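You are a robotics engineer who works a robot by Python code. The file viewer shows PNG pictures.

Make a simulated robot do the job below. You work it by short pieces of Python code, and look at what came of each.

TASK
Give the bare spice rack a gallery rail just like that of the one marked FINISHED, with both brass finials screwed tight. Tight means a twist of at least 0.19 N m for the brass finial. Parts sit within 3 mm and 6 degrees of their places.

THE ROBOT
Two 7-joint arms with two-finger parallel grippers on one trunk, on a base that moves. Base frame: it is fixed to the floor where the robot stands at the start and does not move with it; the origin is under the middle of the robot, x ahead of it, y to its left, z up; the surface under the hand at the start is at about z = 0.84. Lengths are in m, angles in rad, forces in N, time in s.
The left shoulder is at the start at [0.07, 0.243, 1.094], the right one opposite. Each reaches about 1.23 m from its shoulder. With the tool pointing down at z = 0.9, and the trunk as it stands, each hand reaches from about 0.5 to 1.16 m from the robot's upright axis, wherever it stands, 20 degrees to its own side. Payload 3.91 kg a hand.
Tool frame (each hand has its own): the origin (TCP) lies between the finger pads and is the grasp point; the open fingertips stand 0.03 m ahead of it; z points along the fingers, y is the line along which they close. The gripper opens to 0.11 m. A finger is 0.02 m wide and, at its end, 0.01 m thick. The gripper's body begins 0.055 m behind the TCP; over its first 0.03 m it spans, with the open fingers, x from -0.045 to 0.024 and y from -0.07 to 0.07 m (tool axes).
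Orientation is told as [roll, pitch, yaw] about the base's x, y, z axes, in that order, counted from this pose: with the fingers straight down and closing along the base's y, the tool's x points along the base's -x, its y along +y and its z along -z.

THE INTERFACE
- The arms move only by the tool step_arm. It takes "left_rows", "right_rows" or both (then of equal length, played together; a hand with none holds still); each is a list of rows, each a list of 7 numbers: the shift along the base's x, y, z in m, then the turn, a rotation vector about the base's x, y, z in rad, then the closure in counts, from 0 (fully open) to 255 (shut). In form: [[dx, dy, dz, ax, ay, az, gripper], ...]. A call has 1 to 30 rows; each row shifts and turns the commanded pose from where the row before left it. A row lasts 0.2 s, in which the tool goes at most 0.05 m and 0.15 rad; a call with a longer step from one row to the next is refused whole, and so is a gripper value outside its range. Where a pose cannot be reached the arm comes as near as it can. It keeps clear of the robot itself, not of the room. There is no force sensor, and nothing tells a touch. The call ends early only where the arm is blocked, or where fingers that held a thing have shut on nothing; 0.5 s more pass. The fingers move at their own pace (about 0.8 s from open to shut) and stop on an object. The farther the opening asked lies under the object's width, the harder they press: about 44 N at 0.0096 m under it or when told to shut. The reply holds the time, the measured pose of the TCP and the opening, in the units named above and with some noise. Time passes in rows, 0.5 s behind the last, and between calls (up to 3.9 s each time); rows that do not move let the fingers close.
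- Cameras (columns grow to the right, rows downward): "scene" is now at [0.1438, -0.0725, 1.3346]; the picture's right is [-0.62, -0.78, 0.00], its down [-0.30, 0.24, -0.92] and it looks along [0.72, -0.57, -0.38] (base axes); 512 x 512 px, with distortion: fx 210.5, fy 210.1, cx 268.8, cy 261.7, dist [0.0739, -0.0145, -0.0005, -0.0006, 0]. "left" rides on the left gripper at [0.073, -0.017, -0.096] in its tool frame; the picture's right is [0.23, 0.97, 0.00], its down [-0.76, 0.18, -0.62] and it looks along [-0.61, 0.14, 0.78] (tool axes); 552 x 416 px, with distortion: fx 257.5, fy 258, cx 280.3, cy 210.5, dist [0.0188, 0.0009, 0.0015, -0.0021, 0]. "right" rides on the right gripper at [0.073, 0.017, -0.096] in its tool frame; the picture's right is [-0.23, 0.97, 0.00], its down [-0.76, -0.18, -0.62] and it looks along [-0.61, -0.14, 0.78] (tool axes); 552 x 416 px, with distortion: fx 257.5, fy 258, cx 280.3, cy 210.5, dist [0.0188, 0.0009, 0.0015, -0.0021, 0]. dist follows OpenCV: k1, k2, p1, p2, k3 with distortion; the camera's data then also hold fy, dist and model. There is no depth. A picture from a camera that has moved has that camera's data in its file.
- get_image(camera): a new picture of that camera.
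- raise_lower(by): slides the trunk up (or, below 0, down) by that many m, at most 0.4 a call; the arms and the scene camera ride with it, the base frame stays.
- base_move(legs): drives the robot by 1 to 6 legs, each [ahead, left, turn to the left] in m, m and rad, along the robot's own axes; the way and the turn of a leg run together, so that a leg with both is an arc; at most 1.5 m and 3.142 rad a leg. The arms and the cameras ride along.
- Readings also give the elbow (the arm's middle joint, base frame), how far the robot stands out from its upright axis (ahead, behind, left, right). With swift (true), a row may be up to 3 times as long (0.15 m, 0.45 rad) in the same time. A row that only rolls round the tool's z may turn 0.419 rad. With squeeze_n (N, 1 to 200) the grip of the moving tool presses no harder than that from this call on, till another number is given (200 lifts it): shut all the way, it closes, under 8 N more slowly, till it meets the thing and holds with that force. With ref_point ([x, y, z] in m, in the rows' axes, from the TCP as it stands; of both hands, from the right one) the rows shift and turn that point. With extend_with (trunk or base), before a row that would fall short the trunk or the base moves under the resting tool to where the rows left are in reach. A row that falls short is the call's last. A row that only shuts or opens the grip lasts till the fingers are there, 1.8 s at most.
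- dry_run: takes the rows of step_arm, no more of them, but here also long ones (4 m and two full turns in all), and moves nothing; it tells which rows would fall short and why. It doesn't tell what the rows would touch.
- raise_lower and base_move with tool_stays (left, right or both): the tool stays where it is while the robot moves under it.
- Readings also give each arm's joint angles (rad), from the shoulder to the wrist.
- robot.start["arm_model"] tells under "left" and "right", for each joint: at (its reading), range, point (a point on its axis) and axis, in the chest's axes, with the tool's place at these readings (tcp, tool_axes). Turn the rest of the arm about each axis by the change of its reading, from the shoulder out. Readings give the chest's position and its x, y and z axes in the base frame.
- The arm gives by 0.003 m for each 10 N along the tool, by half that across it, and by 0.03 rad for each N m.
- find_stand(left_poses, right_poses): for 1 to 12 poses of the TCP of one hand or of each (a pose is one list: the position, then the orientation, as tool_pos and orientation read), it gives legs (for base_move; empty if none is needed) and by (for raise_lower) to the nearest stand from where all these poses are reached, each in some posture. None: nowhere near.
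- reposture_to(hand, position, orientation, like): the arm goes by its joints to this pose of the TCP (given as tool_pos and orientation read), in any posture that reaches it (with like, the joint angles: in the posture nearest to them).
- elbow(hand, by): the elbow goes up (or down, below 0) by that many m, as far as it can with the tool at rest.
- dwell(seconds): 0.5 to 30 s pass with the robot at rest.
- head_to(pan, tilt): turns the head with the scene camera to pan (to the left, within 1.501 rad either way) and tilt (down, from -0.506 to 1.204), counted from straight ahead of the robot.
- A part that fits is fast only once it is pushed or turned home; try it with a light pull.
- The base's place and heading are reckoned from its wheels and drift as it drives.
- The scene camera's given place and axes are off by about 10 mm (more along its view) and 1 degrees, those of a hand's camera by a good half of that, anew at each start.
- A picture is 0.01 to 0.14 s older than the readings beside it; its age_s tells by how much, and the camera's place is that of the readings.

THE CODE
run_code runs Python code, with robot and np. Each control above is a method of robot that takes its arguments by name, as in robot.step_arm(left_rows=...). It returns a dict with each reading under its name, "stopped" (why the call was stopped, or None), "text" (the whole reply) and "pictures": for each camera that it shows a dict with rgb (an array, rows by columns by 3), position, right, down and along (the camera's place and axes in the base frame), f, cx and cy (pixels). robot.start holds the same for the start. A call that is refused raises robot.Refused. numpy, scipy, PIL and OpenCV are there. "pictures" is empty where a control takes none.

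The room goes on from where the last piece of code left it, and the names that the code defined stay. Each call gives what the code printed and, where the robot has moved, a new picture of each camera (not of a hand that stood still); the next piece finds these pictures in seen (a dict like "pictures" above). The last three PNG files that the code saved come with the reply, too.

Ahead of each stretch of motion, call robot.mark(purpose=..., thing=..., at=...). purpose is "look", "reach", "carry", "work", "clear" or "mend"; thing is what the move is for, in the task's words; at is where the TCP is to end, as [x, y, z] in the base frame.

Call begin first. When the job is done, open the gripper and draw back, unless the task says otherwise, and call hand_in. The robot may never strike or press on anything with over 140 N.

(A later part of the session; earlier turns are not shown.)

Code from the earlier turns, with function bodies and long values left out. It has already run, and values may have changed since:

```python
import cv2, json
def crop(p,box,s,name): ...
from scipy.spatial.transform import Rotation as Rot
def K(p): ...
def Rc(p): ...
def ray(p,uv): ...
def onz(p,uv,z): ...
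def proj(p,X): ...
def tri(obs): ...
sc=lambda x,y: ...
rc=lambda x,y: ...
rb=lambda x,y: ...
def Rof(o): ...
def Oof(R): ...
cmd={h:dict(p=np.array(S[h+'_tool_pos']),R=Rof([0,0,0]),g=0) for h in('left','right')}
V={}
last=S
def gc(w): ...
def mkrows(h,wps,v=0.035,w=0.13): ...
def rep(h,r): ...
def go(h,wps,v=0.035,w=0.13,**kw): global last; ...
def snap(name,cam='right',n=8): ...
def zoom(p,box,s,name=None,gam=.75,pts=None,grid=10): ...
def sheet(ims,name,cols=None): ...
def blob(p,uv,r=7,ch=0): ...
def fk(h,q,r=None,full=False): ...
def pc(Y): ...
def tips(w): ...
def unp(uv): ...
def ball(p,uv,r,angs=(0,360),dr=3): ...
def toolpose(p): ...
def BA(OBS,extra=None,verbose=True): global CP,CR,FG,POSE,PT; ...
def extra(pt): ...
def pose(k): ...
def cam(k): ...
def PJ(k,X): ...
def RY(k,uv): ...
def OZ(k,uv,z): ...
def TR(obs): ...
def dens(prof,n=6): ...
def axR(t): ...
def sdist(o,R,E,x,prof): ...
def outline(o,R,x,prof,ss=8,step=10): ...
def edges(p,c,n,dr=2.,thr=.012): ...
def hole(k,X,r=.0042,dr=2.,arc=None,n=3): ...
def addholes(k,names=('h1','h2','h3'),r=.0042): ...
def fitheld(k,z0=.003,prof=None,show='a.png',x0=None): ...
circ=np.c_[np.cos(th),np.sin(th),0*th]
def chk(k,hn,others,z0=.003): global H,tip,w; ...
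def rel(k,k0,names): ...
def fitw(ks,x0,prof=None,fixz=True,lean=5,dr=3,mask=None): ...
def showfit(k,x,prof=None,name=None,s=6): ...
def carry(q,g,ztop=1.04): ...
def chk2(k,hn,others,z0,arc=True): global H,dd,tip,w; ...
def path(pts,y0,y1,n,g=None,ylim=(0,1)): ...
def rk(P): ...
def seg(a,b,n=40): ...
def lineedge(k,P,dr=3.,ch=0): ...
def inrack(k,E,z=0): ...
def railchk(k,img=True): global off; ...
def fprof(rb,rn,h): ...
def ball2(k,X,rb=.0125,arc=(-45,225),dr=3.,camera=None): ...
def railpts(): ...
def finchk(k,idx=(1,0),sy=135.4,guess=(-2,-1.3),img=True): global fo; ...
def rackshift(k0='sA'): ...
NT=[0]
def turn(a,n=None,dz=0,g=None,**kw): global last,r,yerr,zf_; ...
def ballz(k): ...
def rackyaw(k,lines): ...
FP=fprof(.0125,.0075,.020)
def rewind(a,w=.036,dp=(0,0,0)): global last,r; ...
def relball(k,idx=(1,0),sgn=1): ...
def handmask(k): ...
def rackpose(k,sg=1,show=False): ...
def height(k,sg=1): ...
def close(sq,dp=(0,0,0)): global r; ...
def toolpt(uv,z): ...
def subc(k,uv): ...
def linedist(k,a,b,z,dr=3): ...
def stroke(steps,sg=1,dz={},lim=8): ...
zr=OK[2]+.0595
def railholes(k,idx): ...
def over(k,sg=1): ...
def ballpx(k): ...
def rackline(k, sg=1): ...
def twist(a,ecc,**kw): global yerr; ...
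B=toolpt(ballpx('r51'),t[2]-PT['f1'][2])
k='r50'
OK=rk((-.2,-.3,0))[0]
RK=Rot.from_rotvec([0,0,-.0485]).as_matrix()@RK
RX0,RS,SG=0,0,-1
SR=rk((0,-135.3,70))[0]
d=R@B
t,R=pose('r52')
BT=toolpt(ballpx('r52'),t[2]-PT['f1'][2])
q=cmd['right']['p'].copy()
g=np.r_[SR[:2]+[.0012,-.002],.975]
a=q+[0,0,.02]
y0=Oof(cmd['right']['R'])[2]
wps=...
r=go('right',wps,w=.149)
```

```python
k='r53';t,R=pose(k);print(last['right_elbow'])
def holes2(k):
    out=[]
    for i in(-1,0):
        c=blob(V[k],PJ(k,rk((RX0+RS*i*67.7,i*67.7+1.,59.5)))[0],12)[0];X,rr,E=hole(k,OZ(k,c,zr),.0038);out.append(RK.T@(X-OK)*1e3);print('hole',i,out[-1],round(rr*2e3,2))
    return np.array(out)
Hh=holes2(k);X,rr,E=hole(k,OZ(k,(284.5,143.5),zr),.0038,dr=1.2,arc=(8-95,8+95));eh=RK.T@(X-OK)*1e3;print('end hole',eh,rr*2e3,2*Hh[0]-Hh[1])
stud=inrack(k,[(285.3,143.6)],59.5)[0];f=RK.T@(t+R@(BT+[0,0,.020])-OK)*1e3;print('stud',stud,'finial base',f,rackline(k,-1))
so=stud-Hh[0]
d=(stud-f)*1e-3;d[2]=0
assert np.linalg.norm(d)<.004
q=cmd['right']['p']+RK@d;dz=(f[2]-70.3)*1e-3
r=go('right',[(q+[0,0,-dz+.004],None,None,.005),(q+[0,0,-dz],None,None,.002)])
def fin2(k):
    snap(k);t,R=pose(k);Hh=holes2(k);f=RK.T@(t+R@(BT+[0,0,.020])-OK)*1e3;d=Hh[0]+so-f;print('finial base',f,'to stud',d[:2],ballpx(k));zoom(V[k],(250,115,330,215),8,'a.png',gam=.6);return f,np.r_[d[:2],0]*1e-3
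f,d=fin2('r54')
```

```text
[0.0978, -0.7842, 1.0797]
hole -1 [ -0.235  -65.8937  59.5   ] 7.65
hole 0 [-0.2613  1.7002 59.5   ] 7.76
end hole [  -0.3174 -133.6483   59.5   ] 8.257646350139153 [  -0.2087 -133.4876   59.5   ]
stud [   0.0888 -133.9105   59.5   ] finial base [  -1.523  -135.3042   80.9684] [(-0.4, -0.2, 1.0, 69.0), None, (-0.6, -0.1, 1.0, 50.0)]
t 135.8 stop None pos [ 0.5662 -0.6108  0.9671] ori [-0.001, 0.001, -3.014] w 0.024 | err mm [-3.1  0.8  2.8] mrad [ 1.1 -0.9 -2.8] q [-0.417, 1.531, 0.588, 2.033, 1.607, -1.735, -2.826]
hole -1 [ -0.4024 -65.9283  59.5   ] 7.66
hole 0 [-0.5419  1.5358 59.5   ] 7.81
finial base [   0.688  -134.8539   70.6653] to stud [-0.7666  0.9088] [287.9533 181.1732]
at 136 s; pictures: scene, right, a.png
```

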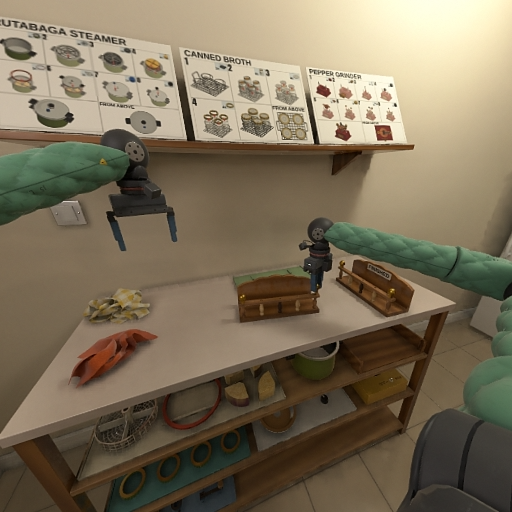

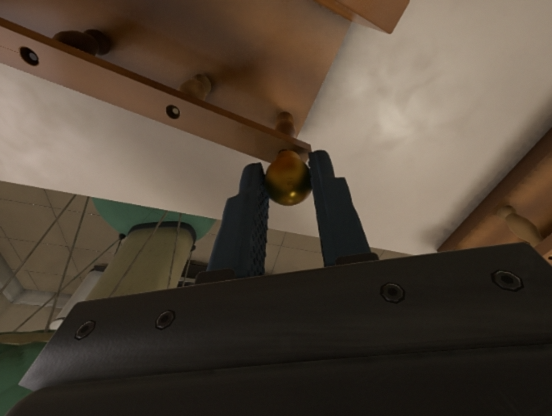

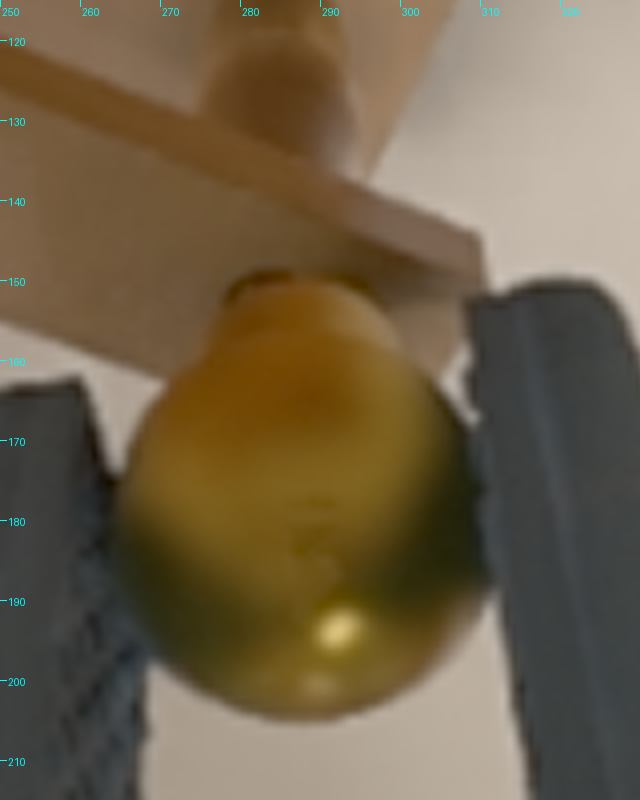

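```python
robot.mark(purpose='work',thing='second brass finial',at=[0.5665,-0.609,0.956])
q=cmd['right']['p']+RK@d*.85
r=go('right',[(q+[0,0,-.0003],None,None),(q+[0,0,-.0045],None,None,.0015)])
f,d=fin2('r55')
if f[2]<67.6 and np.linalg.norm(d)<.0012:
    r=go('right',[(q+[0,0,-.008],None,None,.0018)]);f,d=fin2('r56');over('r56',-1)
```

```text
t 137.0 stop None pos [ 0.5658 -0.6084  0.9635] ori [-0.001, 0.001, -3.014] w 0.024 | err mm [-3.3  2.2  3.7] mrad [ 1.1 -0.9 -2.8] q [-0.421, 1.529, 0.581, 2.037, 1.602, -1.726, -2.822]
hole -1 [ -1.5747 -65.4261  59.5   ] 7.78
hole 0 [-1.6774  2.7547 59.5   ] 7.87
finial base [  -0.6608 -133.5185   66.8491] to stud [-0.5901  0.0756] [288.0521 181.1349]
t 137.5 stop None pos [ 0.5667 -0.6091  0.9612] ori [0.001, 0.001, -3.014] w 0.024 | err mm [-2.4  1.5  4.9] mrad [-0.9 -1.1 -2.8] q [-0.422, 1.529, 0.579, 2.037, 1.599, -1.724, -2.822]
hole -1 [ -0.7248 -65.9654  59.5   ] 7.68
hole 0 [-0.9676  1.7987 59.5   ] 7.8
finial base [  -0.2064 -133.9242   64.8121] to stud [-0.1946 -0.0581] [288.1179 181.1329]
    r56 holes [[-0.7, -66.0, 7.7], [-1.0, 1.8, 7.8]] ball over end hole [ 0.37 -0.79 25.13] rack yaw -3.6
at 138 s; pictures: scene, right, a.png
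```

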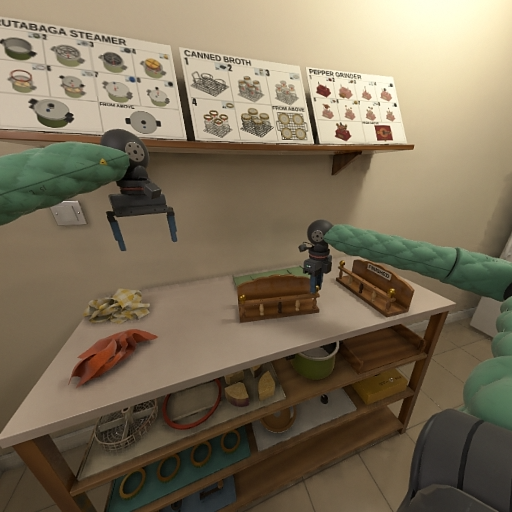

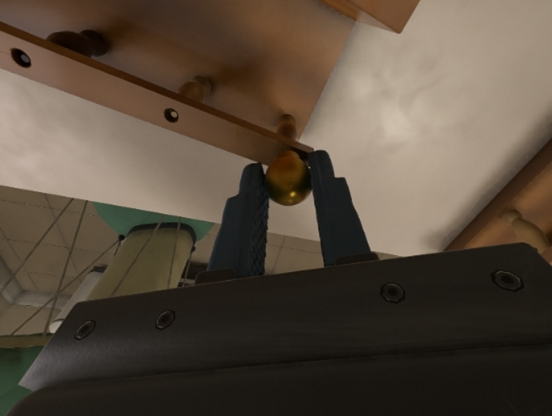

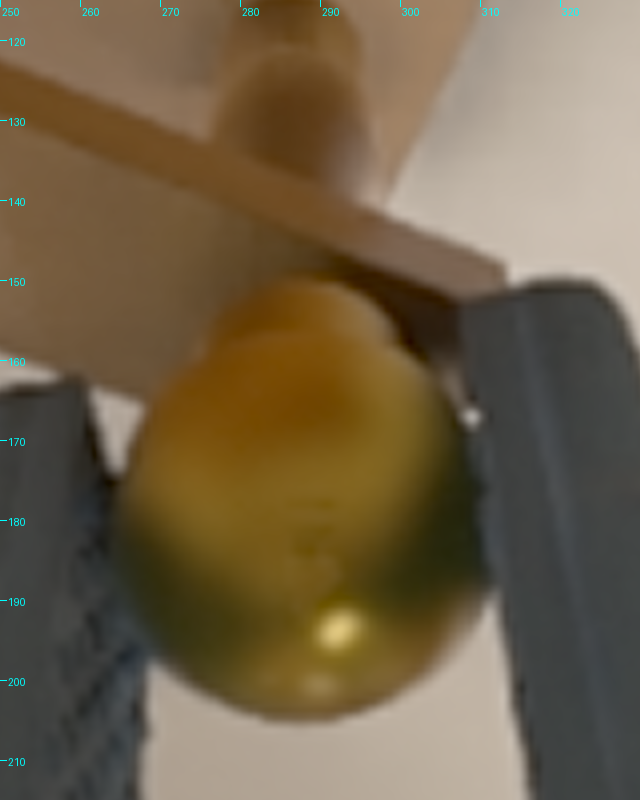

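```python
snap('sA','scene')
def rackshift(k0='sA'):
    p=snap('sB','scene',4);out=[]
    for (x0,y0,x1,y1) in[(262,304,292,324),(232,290,262,326),(372,292,412,322)]:
        a=cv2.resize(V[k0]['f32'][y0:y1,x0:x1],None,fx=5,fy=5,interpolation=cv2.INTER_CUBIC);b=cv2.resize(p['f32'][y0-8:y1+8,x0-8:x1+8],None,fx=5,fy=5,interpolation=cv2.INTER_CUBIC)
        m=cv2.matchTemplate(b,a,cv2.TM_CCOEFF_NORMED);_,s,_,l=cv2.minMaxLoc(m);out.append(((l[0]-40)/5,(l[1]-40)/5,round(s,2)))
    return out
print(robot.dry_run(right_rows=[[0,0,0,0,0,-5.7/14,255]]*14)['text'])
turn(5.7,n=14);print(ballpx('t%d'%NT[0]),r['right_elbow']);TOT=5.7
assert not r['stopped']
k=rewind(5.6);over(k,-1);print(ballpx(k),r['right_elbow'],RK.T@(pose(k)[0]-OK)*1e3)
```

```text
every row is in reach
t 140.8 stop None pos [ 0.5665 -0.61    0.9597] ori [-0.002, 0.002, -2.432] w 0.024 | err mm [-2.6  0.6  3.4] mrad [ 2.8 -0.2 -4. ] q [-0.463, 1.529, 0.618, 2.037, 1.602, -1.719, 2.878]
    t34 finial base [  -0.  -134.8   61.9] yaw lag -3.3 scene [(0.0, 0.0, 1.0), (0.0, 0.0, 1.0), (0.0, 0.0, 1.0)]
[288.1573 181.1911] [0.0943, -0.7848, 1.0824]
t 144.5 stop None pos [ 0.5674 -0.6106  0.9591] ori [0.001, -0.006, -3.113] w 0.0359 | err mm [-1.7  0.   2.8] mrad [-1.2  6.  -1.8] q [-0.297, 1.518, 0.452, 2.035, 1.59, -1.731, -2.724]
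t35 ["right joints allow a turn about the tool's z of: [5.585, -0.175]"]
    t35 holes [[-0.1, -66.2, 7.8], [-0.3, 2.2, 7.9]] ball over end hole [ 0.23 -0.66 24.66] rack yaw -3.7
[286.9805 184.6473] [0.0991, -0.7823, 1.0752] [   1.7237 -135.1018  103.3793]
at 144 s; pictures: scene, right
```

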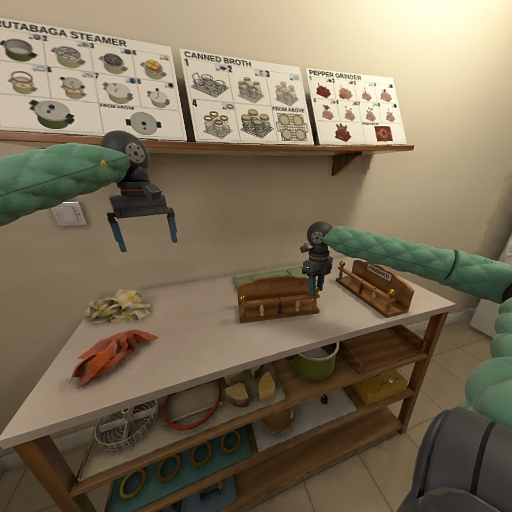

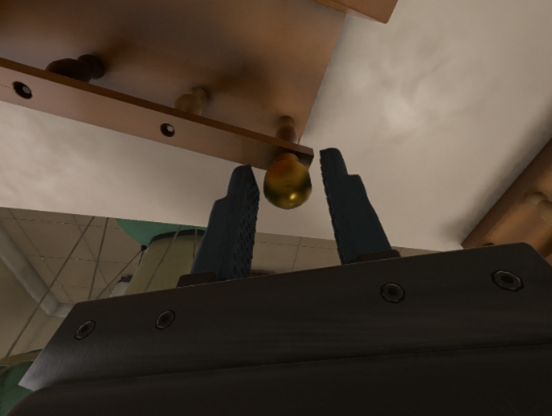

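```python
def regrip(k,sq,hb):
    global r
    t,R=pose(k);B=toolpt(ballpx(k),t[2]-zr-hb*1e-3);print('ball in tool',B*1e3);d=R@B*.8;d[2]=0
    assert np.linalg.norm(d)<.006
    r=go('right',([(cmd['right']['p']+d,None,None)] if np.linalg.norm(d)>.0006 else [])+[(None,None,255)],squeeze_n=sq)
for s in range(2):
    regrip(k,22,25-TOT*.18)
    turn(5.6,n=14,dz=-.0008);TOT+=5.6;print(ballpx('t%d'%NT[0]))
    if r['stopped'] or yerr>6 or rackshift()[1][2]<.9: print('check');break
    k=rewind(5.6);over(k,-1)
```

```text
ball in tool [-1.5106 -0.669  19.9053]
t 145.7 stop None pos [ 0.5659 -0.6089  0.9581] ori [0.003, -0.003, -3.116] w 0.0244 | err mm [-1.9  1.2  1.8] mrad [-3.1  2.9 -4.8] q [-0.295, 1.515, 0.454, 2.04, 1.585, -1.737, -2.719]
t 149.2 stop None pos [ 0.5652 -0.6077  0.958 ] ori [0.0, 0.001, -2.432] w 0.0241 | err mm [-2.6  2.4  2.5] mrad [ 0.7 -0.8 -4. ] q [-0.29, 1.506, 0.454, 2.042, 1.585, -1.738, 2.882]
    t36 finial base [  -1.5 -133.2   60.3] yaw lag -4.6 scene [(0.0, 0.6, 0.99), (0.0, 0.4, 0.99), (-0.2, 0.6, 0.99)]
[287.6599 181.0479]
t 152.9 stop None pos [ 0.5654 -0.6077  0.9581] ori [0.001, -0.002, -3.106] w 0.0359 | err mm [-2.4  2.4  2.6] mrad [-1.1  2.   5.2] q [-0.325, 1.513, 0.483, 2.042, 1.587, -1.733, -2.726]
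t37 ["right joints allow a turn about the tool's z of: [5.585, -0.175]"]
    t37 holes [[-1.1, -64.9, 7.7], [-0.8, 2.7, 7.8]] ball over end hole [ 0.27 -0.78 23.53] rack yaw 4.8
ball in tool [ 0.3325 -0.3827 19.8899]
t 154.0 stop None pos [ 0.5659 -0.6083  0.9581] ori [-0.001, -0.004, -3.108] w 0.0241 | err mm [-1.9  1.8  2.6] mrad [0.9 4.  3.2] q [-0.325, 1.517, 0.482, 2.04, 1.59, -1.731, -2.726]
t 157.5 stop None pos [ 0.5654 -0.6092  0.9571] ori [-0.002, 0.0, -2.43] w 0.0238 | err mm [-2.4  0.9  2.4] mrad [ 1.5  1.3 -2. ] q [-0.297, 1.511, 0.456, 2.04, 1.585, -1.733, 2.878]
    t38 finial base [  -1.1 -133.9   58.5] yaw lag -2.1 scene [(0.0, 0.6, 0.99), (0.0, 0.4, 0.99), (-0.2, 0.6, 0.99)]
[288.0533 182.3104]
t 161.2 stop None pos [ 0.5641 -0.6082  0.9574] ori [-0.002, -0.002, -3.106] w 0.0358 | err mm [-3.7  1.9  2.7] mrad [1.9 2.1 5.2] q [-0.253, 1.497, 0.422, 2.042, 1.578, -1.747, -2.73]
t39 ["right joints allow a turn about the tool's z of: [5.585, -0.175]"]
    t39 holes [[-1.1, -65.8, 7.7], [-0.9, 1.9, 7.8]] ball over end hole [ 0.25 -0.72 22.63] rack yaw 2.4
at 161 s; pictures: scene
```

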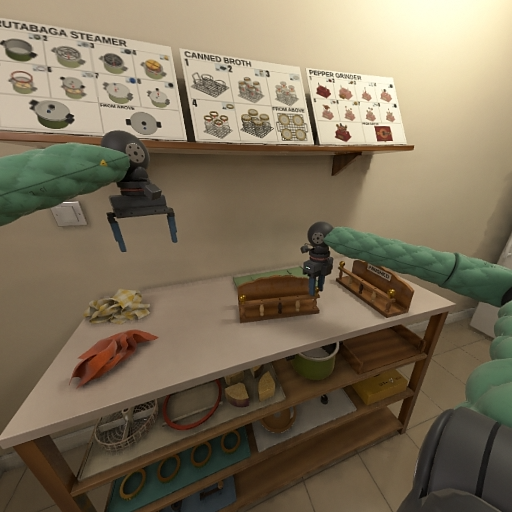

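```python
regrip(k,22,25-TOT*.17)
turn(5.6,n=14,dz=-.0008);TOT+=5.6;print(ballpx('t%d'%NT[0]))
if not(r['stopped'] or yerr>4 or rackshift()[1][2]<.9):
    k=rewind(5.6);over(k,-1)
```

```text
ball in tool [ 1.2607  0.4178 20.1475]
t 162.5 stop None pos [ 0.5663 -0.609   0.9572] ori [0.0, 0.0, -3.108] w 0.0243 | err mm [-2.5  1.4  2.5] mrad [0.  0.  3.2] q [-0.253, 1.504, 0.417, 2.04, 1.58, -1.742, -2.728]
t 166.1 stop None pos [ 0.5652 -0.6093  0.956 ] ori [-0.003, 0.002, -2.432] w 0.0241 | err mm [-3.6  1.1  2.1] mrad [ 3.6  0.4 -4. ] q [-0.234, 1.504, 0.396, 2.039, 1.581, -1.738, 2.88]
    t40 finial base [  -0.4 -134.5   58.3] yaw lag -3.8 scene [(0.0, 0.4, 0.99), (0.0, 0.4, 0.99), (-0.2, 0.6, 0.99)]
[287.8691 181.9631]
t 169.9 stop None pos [ 0.5684 -0.6085  0.9569] ori [0.003, 0.003, -3.111] w 0.0361 | err mm [-0.4  1.9  3. ] mrad [-2.9 -3.1  0.2] q [-0.284, 1.508, 0.443, 2.042, 1.578, -1.735, -2.726]
t41 ["right joints allow a turn about the tool's z of: [5.585, -0.175]"]
    t41 holes [[1.5, -65.1, 7.7], [1.6, 2.5, 7.8]] ball over end hole [ 0.24 -0.69 21.46] rack yaw 1.5
at 170 s; pictures: scene
```

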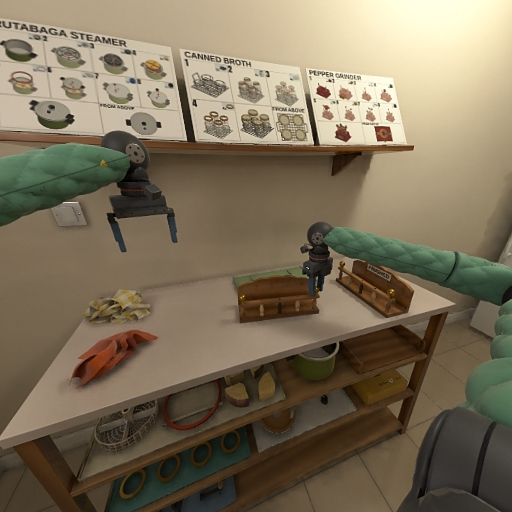

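```python
regrip(k,28,21.3)
turn(2.0,dz=-.0006);TOT+=2.0;b0=ballpx('t%d'%NT[0]);print(b0)
for i in range(6):
    sh=rackshift();b=ballpx('t%d'%NT[0])
    if r['stopped'] or yerr>3.5 or sh[1][2]<.9 or abs(sh[1][1]-sh[2][1])>1.2 or abs(b[1]-b0[1])>2: break
    turn(.4);TOT+=.4;print(TOT,ballpx('t%d'%NT[0]))
```

```text
ball in tool [ 0.9454 -0.1219 19.9779]
t 171.0 stop None pos [ 0.5665 -0.6085  0.9576] ori [0.003, -0.001, -3.113] w 0.0237 | err mm [-3.1  1.8  3.7] mrad [-3.   0.9 -1.8] q [-0.284, 1.517, 0.44, 2.039, 1.583, -1.728, -2.723]
t 172.7 stop None pos [ 0.5664 -0.6091  0.9572] ori [0.002, 0.0, 1.164] w 0.0237 | err mm [-3.2  1.2  3.9] mrad [ 0.8  1.8 -8. ] q [-0.225, 1.504, 0.387, 2.037, 1.578, -1.74, -0.717]
    t42 finial base [   0.2 -134.4   59. ] yaw lag -7.7 scene [(0.0, 0.6, 0.99), (0.0, 0.6, 0.99), (-0.4, 0.6, 0.99)]
[287.1759 181.6029]
t 173.3 stop None pos [ 0.5663 -0.609   0.9572] ori [0.0, 0.001, 0.766] w 0.0237 | err mm [-3.3  1.3  3.9] mrad [-0.7  0.7 -6. ] q [-0.291, 1.513, 0.447, 2.037, 1.585, -1.731, -0.319]
    t43 finial base [  -0.1 -134.2   58.7] yaw lag -5.3 scene [(0.0, 0.6, 0.99), (0.0, 0.4, 0.99), (-0.4, 0.6, 0.99)]
24.9 [287.0169 181.7709]
t 173.9 stop None pos [ 0.5664 -0.609   0.9571] ori [0.002, 0.005, 0.371] w 0.0237 | err mm [-3.2  1.3  3.8] mrad [ 0.   5.4 -1. ] q [-0.281, 1.515, 0.435, 2.037, 1.587, -1.733, 0.073]
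    t44 finial base [  -0.  -135.1   58.6] yaw lag 0.2 scene [(0.0, 0.4, 0.99), (0.0, 0.4, 0.99), (-0.2, 0.6, 0.99)]
25.299999999999997 [287.5327 182.283 ]
t 174.7 stop None pos [ 0.5676 -0.6086  0.9558] ori [-0.004, 0.001, -0.026] w 0.0237 | err mm [-2.   1.7  2.5] mrad [-4.   1.1  2. ] q [-0.269, 1.515, 0.422, 2.037, 1.581, -1.73, 0.473]
    t45 finial base [   1.  -133.7   58.4] yaw lag 2.7 scene [(0.0, 0.4, 0.99), (0.0, 0.4, 0.99), (-0.2, 0.6, 0.99)]
25.699999999999996 [287.5862 181.5985]
t 175.3 stop None pos [ 0.5675 -0.6088  0.9555] ori [-0.001, 0.006, -0.424] w 0.0238 | err mm [-2.1  1.5  2.2] mrad [1.6 5.9 4. ] q [-0.257, 1.515, 0.41, 2.035, 1.587, -1.733, 0.869]
    t46 finial base [   0.1 -134.3   57.5] yaw lag 5.1 scene [(0.0, 0.4, 0.99), (0.0, 0.4, 0.99), (-0.2, 0.6, 0.99)]
26.099999999999994 [287.6651 182.1179]
at 175 s; pictures: scene, right
```

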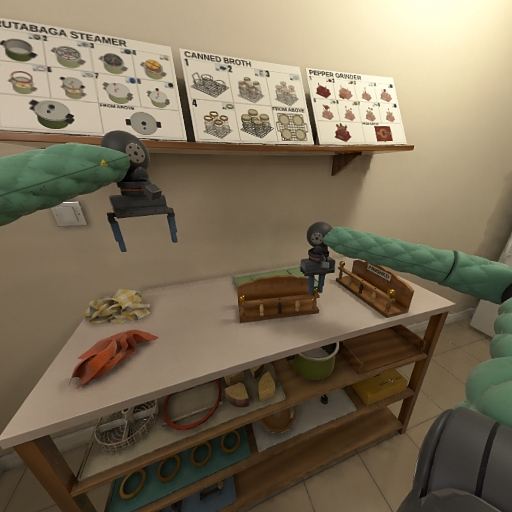

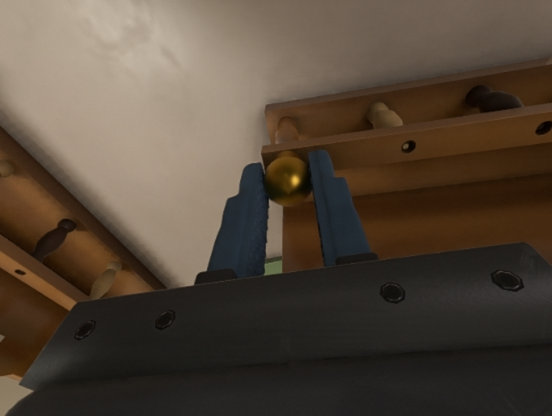

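```python
RX0,RS=.5,0;print(rackline('t46',-1));over('t46',-1)
k=twist(.15,np.zeros(3),squeeze_n=200);print(ballpx(k))
```

```text
[(2.1, 0.5, 1.0, 62.0), (1.9, 0.6, 0.93, 43.0), (4.2, 1.2, 1.0, 39.0)]
    t46 holes [[0.5, -65.5, 7.7], [0.6, 2.5, 7.6]] ball over end hole [-0.05 -0.41 21.05] rack yaw 2.4
t 176.2 stop None pos [ 0.5674 -0.6087  0.9555] ori [-0.002, 0.002, -0.574] w 0.0236 | err mm [-2.2  1.6  2.2] mrad [-0.6  2.8  4. ] q [-0.25, 1.51, 0.408, 2.039, 1.58, -1.735, 1.023]
    t47 lag 3.4 [(4.7, 1.1, 0.93, 59.0), (4.5, 1.1, 0.96, 46.0), (6.3, 1.7, 1.0, 41.0)] [(0.0, 0.4, 0.99), (0.0, 0.4, 0.99), (0.0, 0.6, 0.99)]
[286.8004 180.7815]
at 176 s; pictures: scene, right
```

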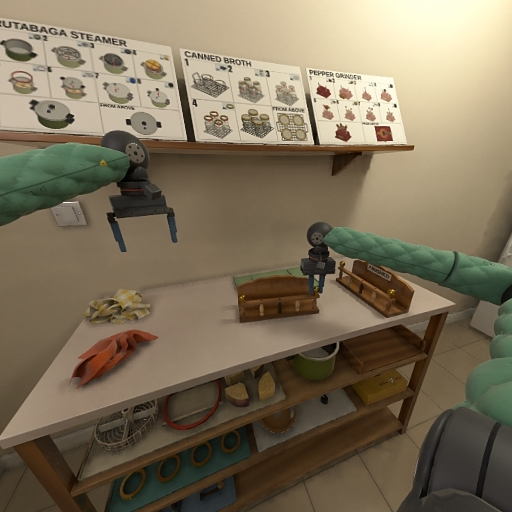

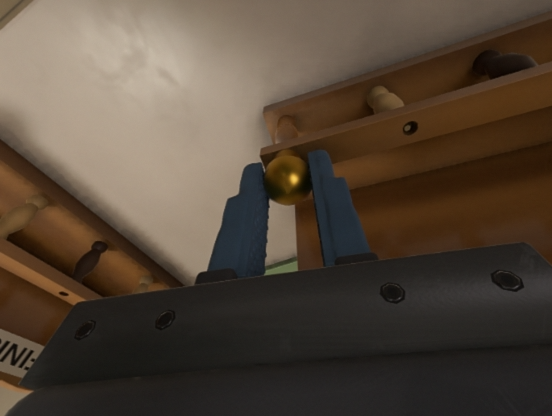

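```python
RX0,RS=1.1,.0045
k=twist(.18,np.zeros(3));print(ballpx(k))
```

```text
t 177.0 stop None pos [ 0.5679 -0.6084  0.9559] ori [-0.001, 0.006, -0.75] w 0.0239 | err mm [-1.7  1.9  2.6] mrad [3.4 5.1 8. ] q [-0.244, 1.51, 0.403, 2.037, 1.585, -1.735, 1.196]
    t48 lag 9.7 [(12.8, 1.4, 0.98, 46.0), (12.3, 1.4, 1.0, 44.0), (13.6, 1.9, 1.0, 41.0)] [(-0.2, 0.4, 0.99), (0.0, 0.2, 0.99), (-0.2, 0.6, 0.99)]
[286.8385 180.6195]
at 177 s; pictures: scene, right
```

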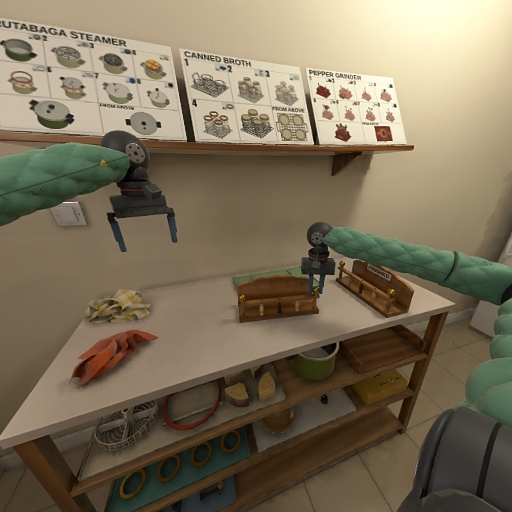

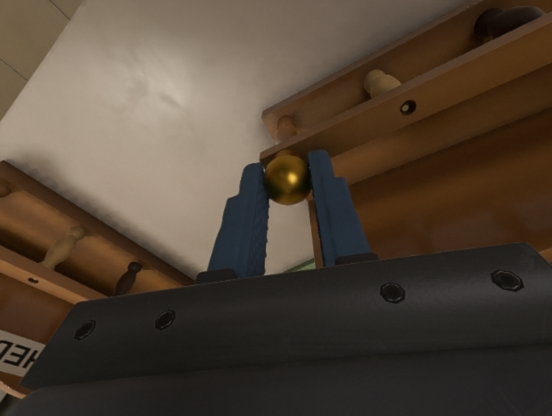

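```python
robot.mark(purpose='clear',thing='second brass finial',at=[0.53,-0.55,1.10])
r=go('right',[(None,None,gc(.05))]);snap('r60');t,R=pose('r60');RX0,RS=1.4,.012
print('lag',Rot.from_matrix(R@cmd['right']['R'].T).as_rotvec()[2]*1e3,rackline('r60',-1))
```

```text
t 177.7 stop None pos [ 0.5678 -0.6085  0.9564] ori [-0.001, -0.001, -0.759] w 0.0499 | err mm [-1.8  1.8  3.1] mrad [-1.4 -0.  -1. ] q [-0.244, 1.51, 0.403, 2.039, 1.581, -1.735, 1.208]
lag -0.4700444361367139 [(9.9, 1.4, 0.98, 45.0), (9.3, 1.8, 1.0, 42.0), (10.5, 2.0, 1.0, 42.0)]
at 178 s; pictures: scene, right
```

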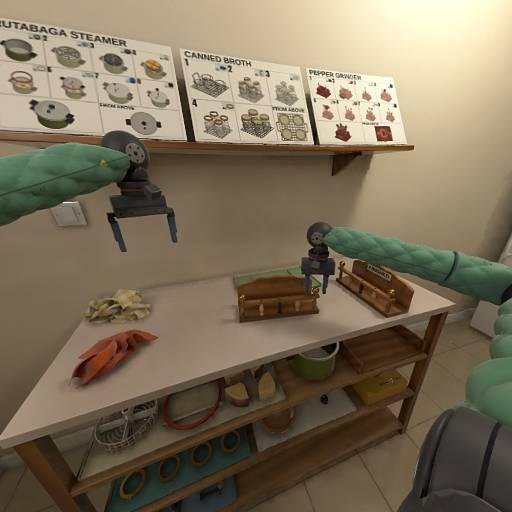

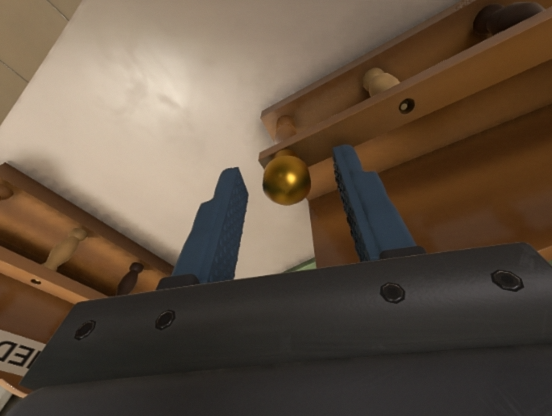

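```python
robot.mark(purpose='clear',thing='spice rack',at=[0.53,-0.46,1.09])
q=cmd['right']['p'].copy();y0=Oof(cmd['right']['R'])[2];a=q+[0,0,.04]
wps=[(a,None,None,.02)]+path([a,a+[-.003,.012,.035],[.55,-.53,1.075],[.53,-.46,1.09]],y0,-.3,6,g=0)
r=go('right',wps,w=.149)
snap('r61');snap('s9','scene')
zoom(V['r61'],(60,40,480,260),3.3,'a.png',grid=20);zoom(V['s9'],(225,250,420,330),7,'b.png')
```

```text
t 179.9 stop None pos [ 0.5279 -0.4606  1.0921] ori [0.0, 0.006, -0.299] w 0.1097 | err mm [-2.1 -0.6  2.1] mrad [1.8 5.7 1. ] q [-0.25, 1.784, 0.564, 2.217, 1.92, -1.684, 1.051]
at 180 s; pictures: scene, right, a.png, b.png
```

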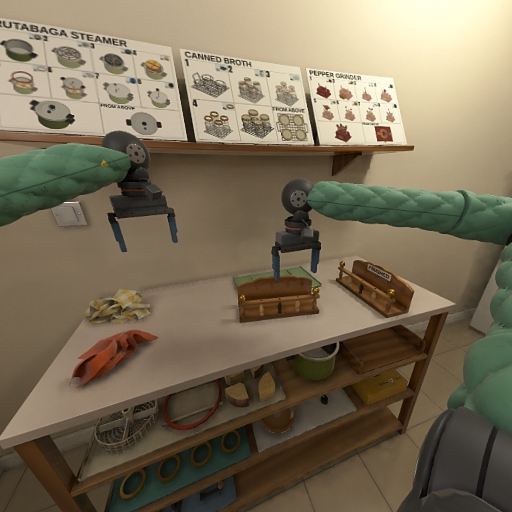

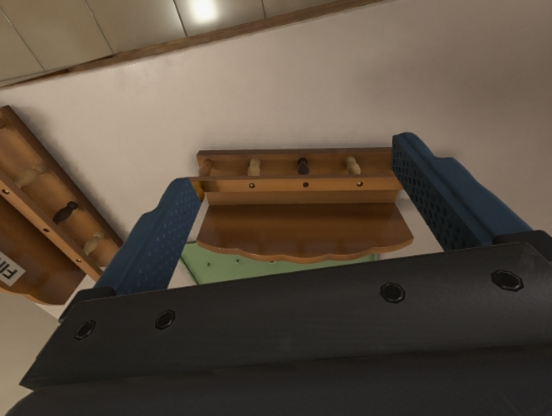

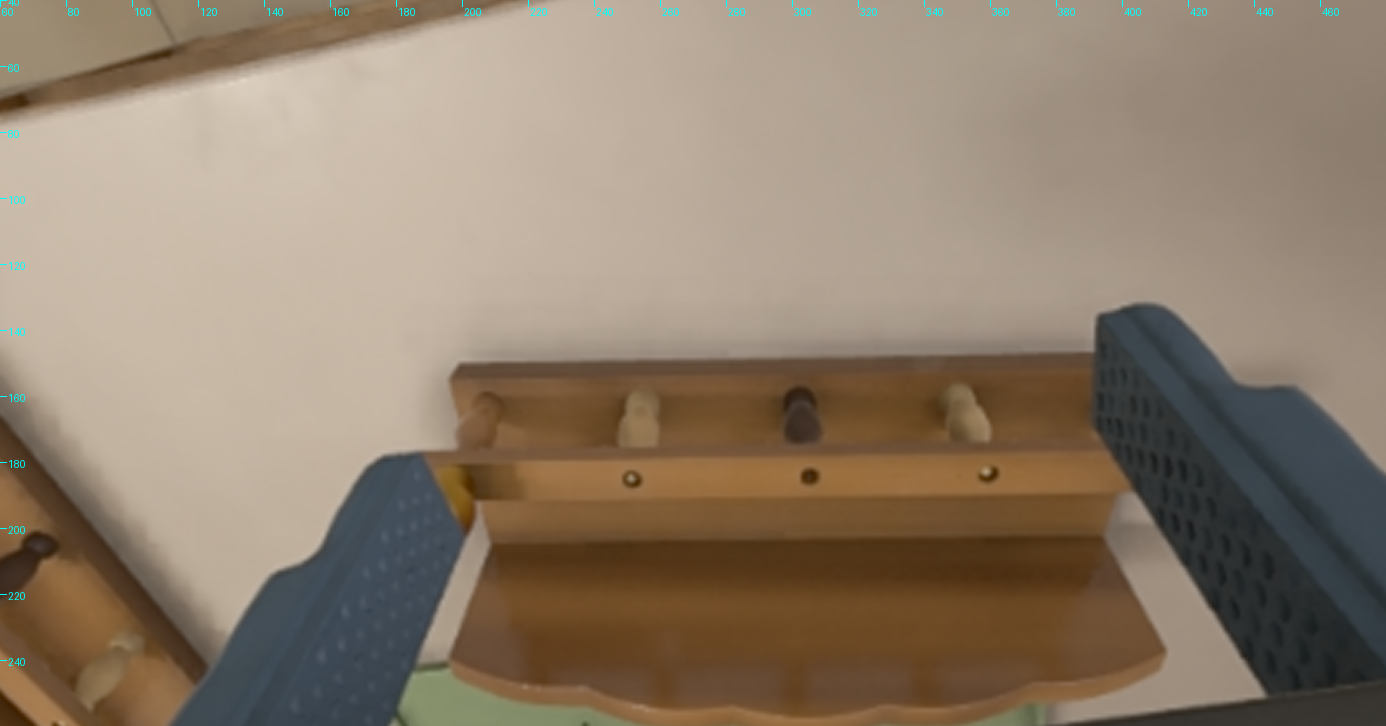

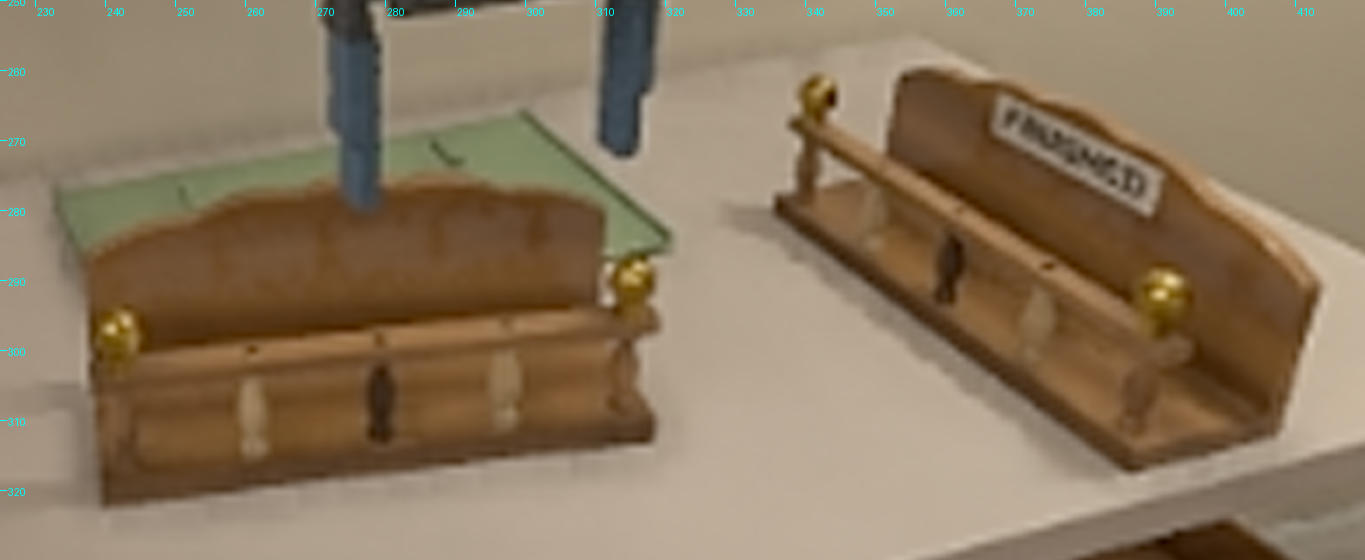

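Request:
hand_in()

```text
Handed in.
```

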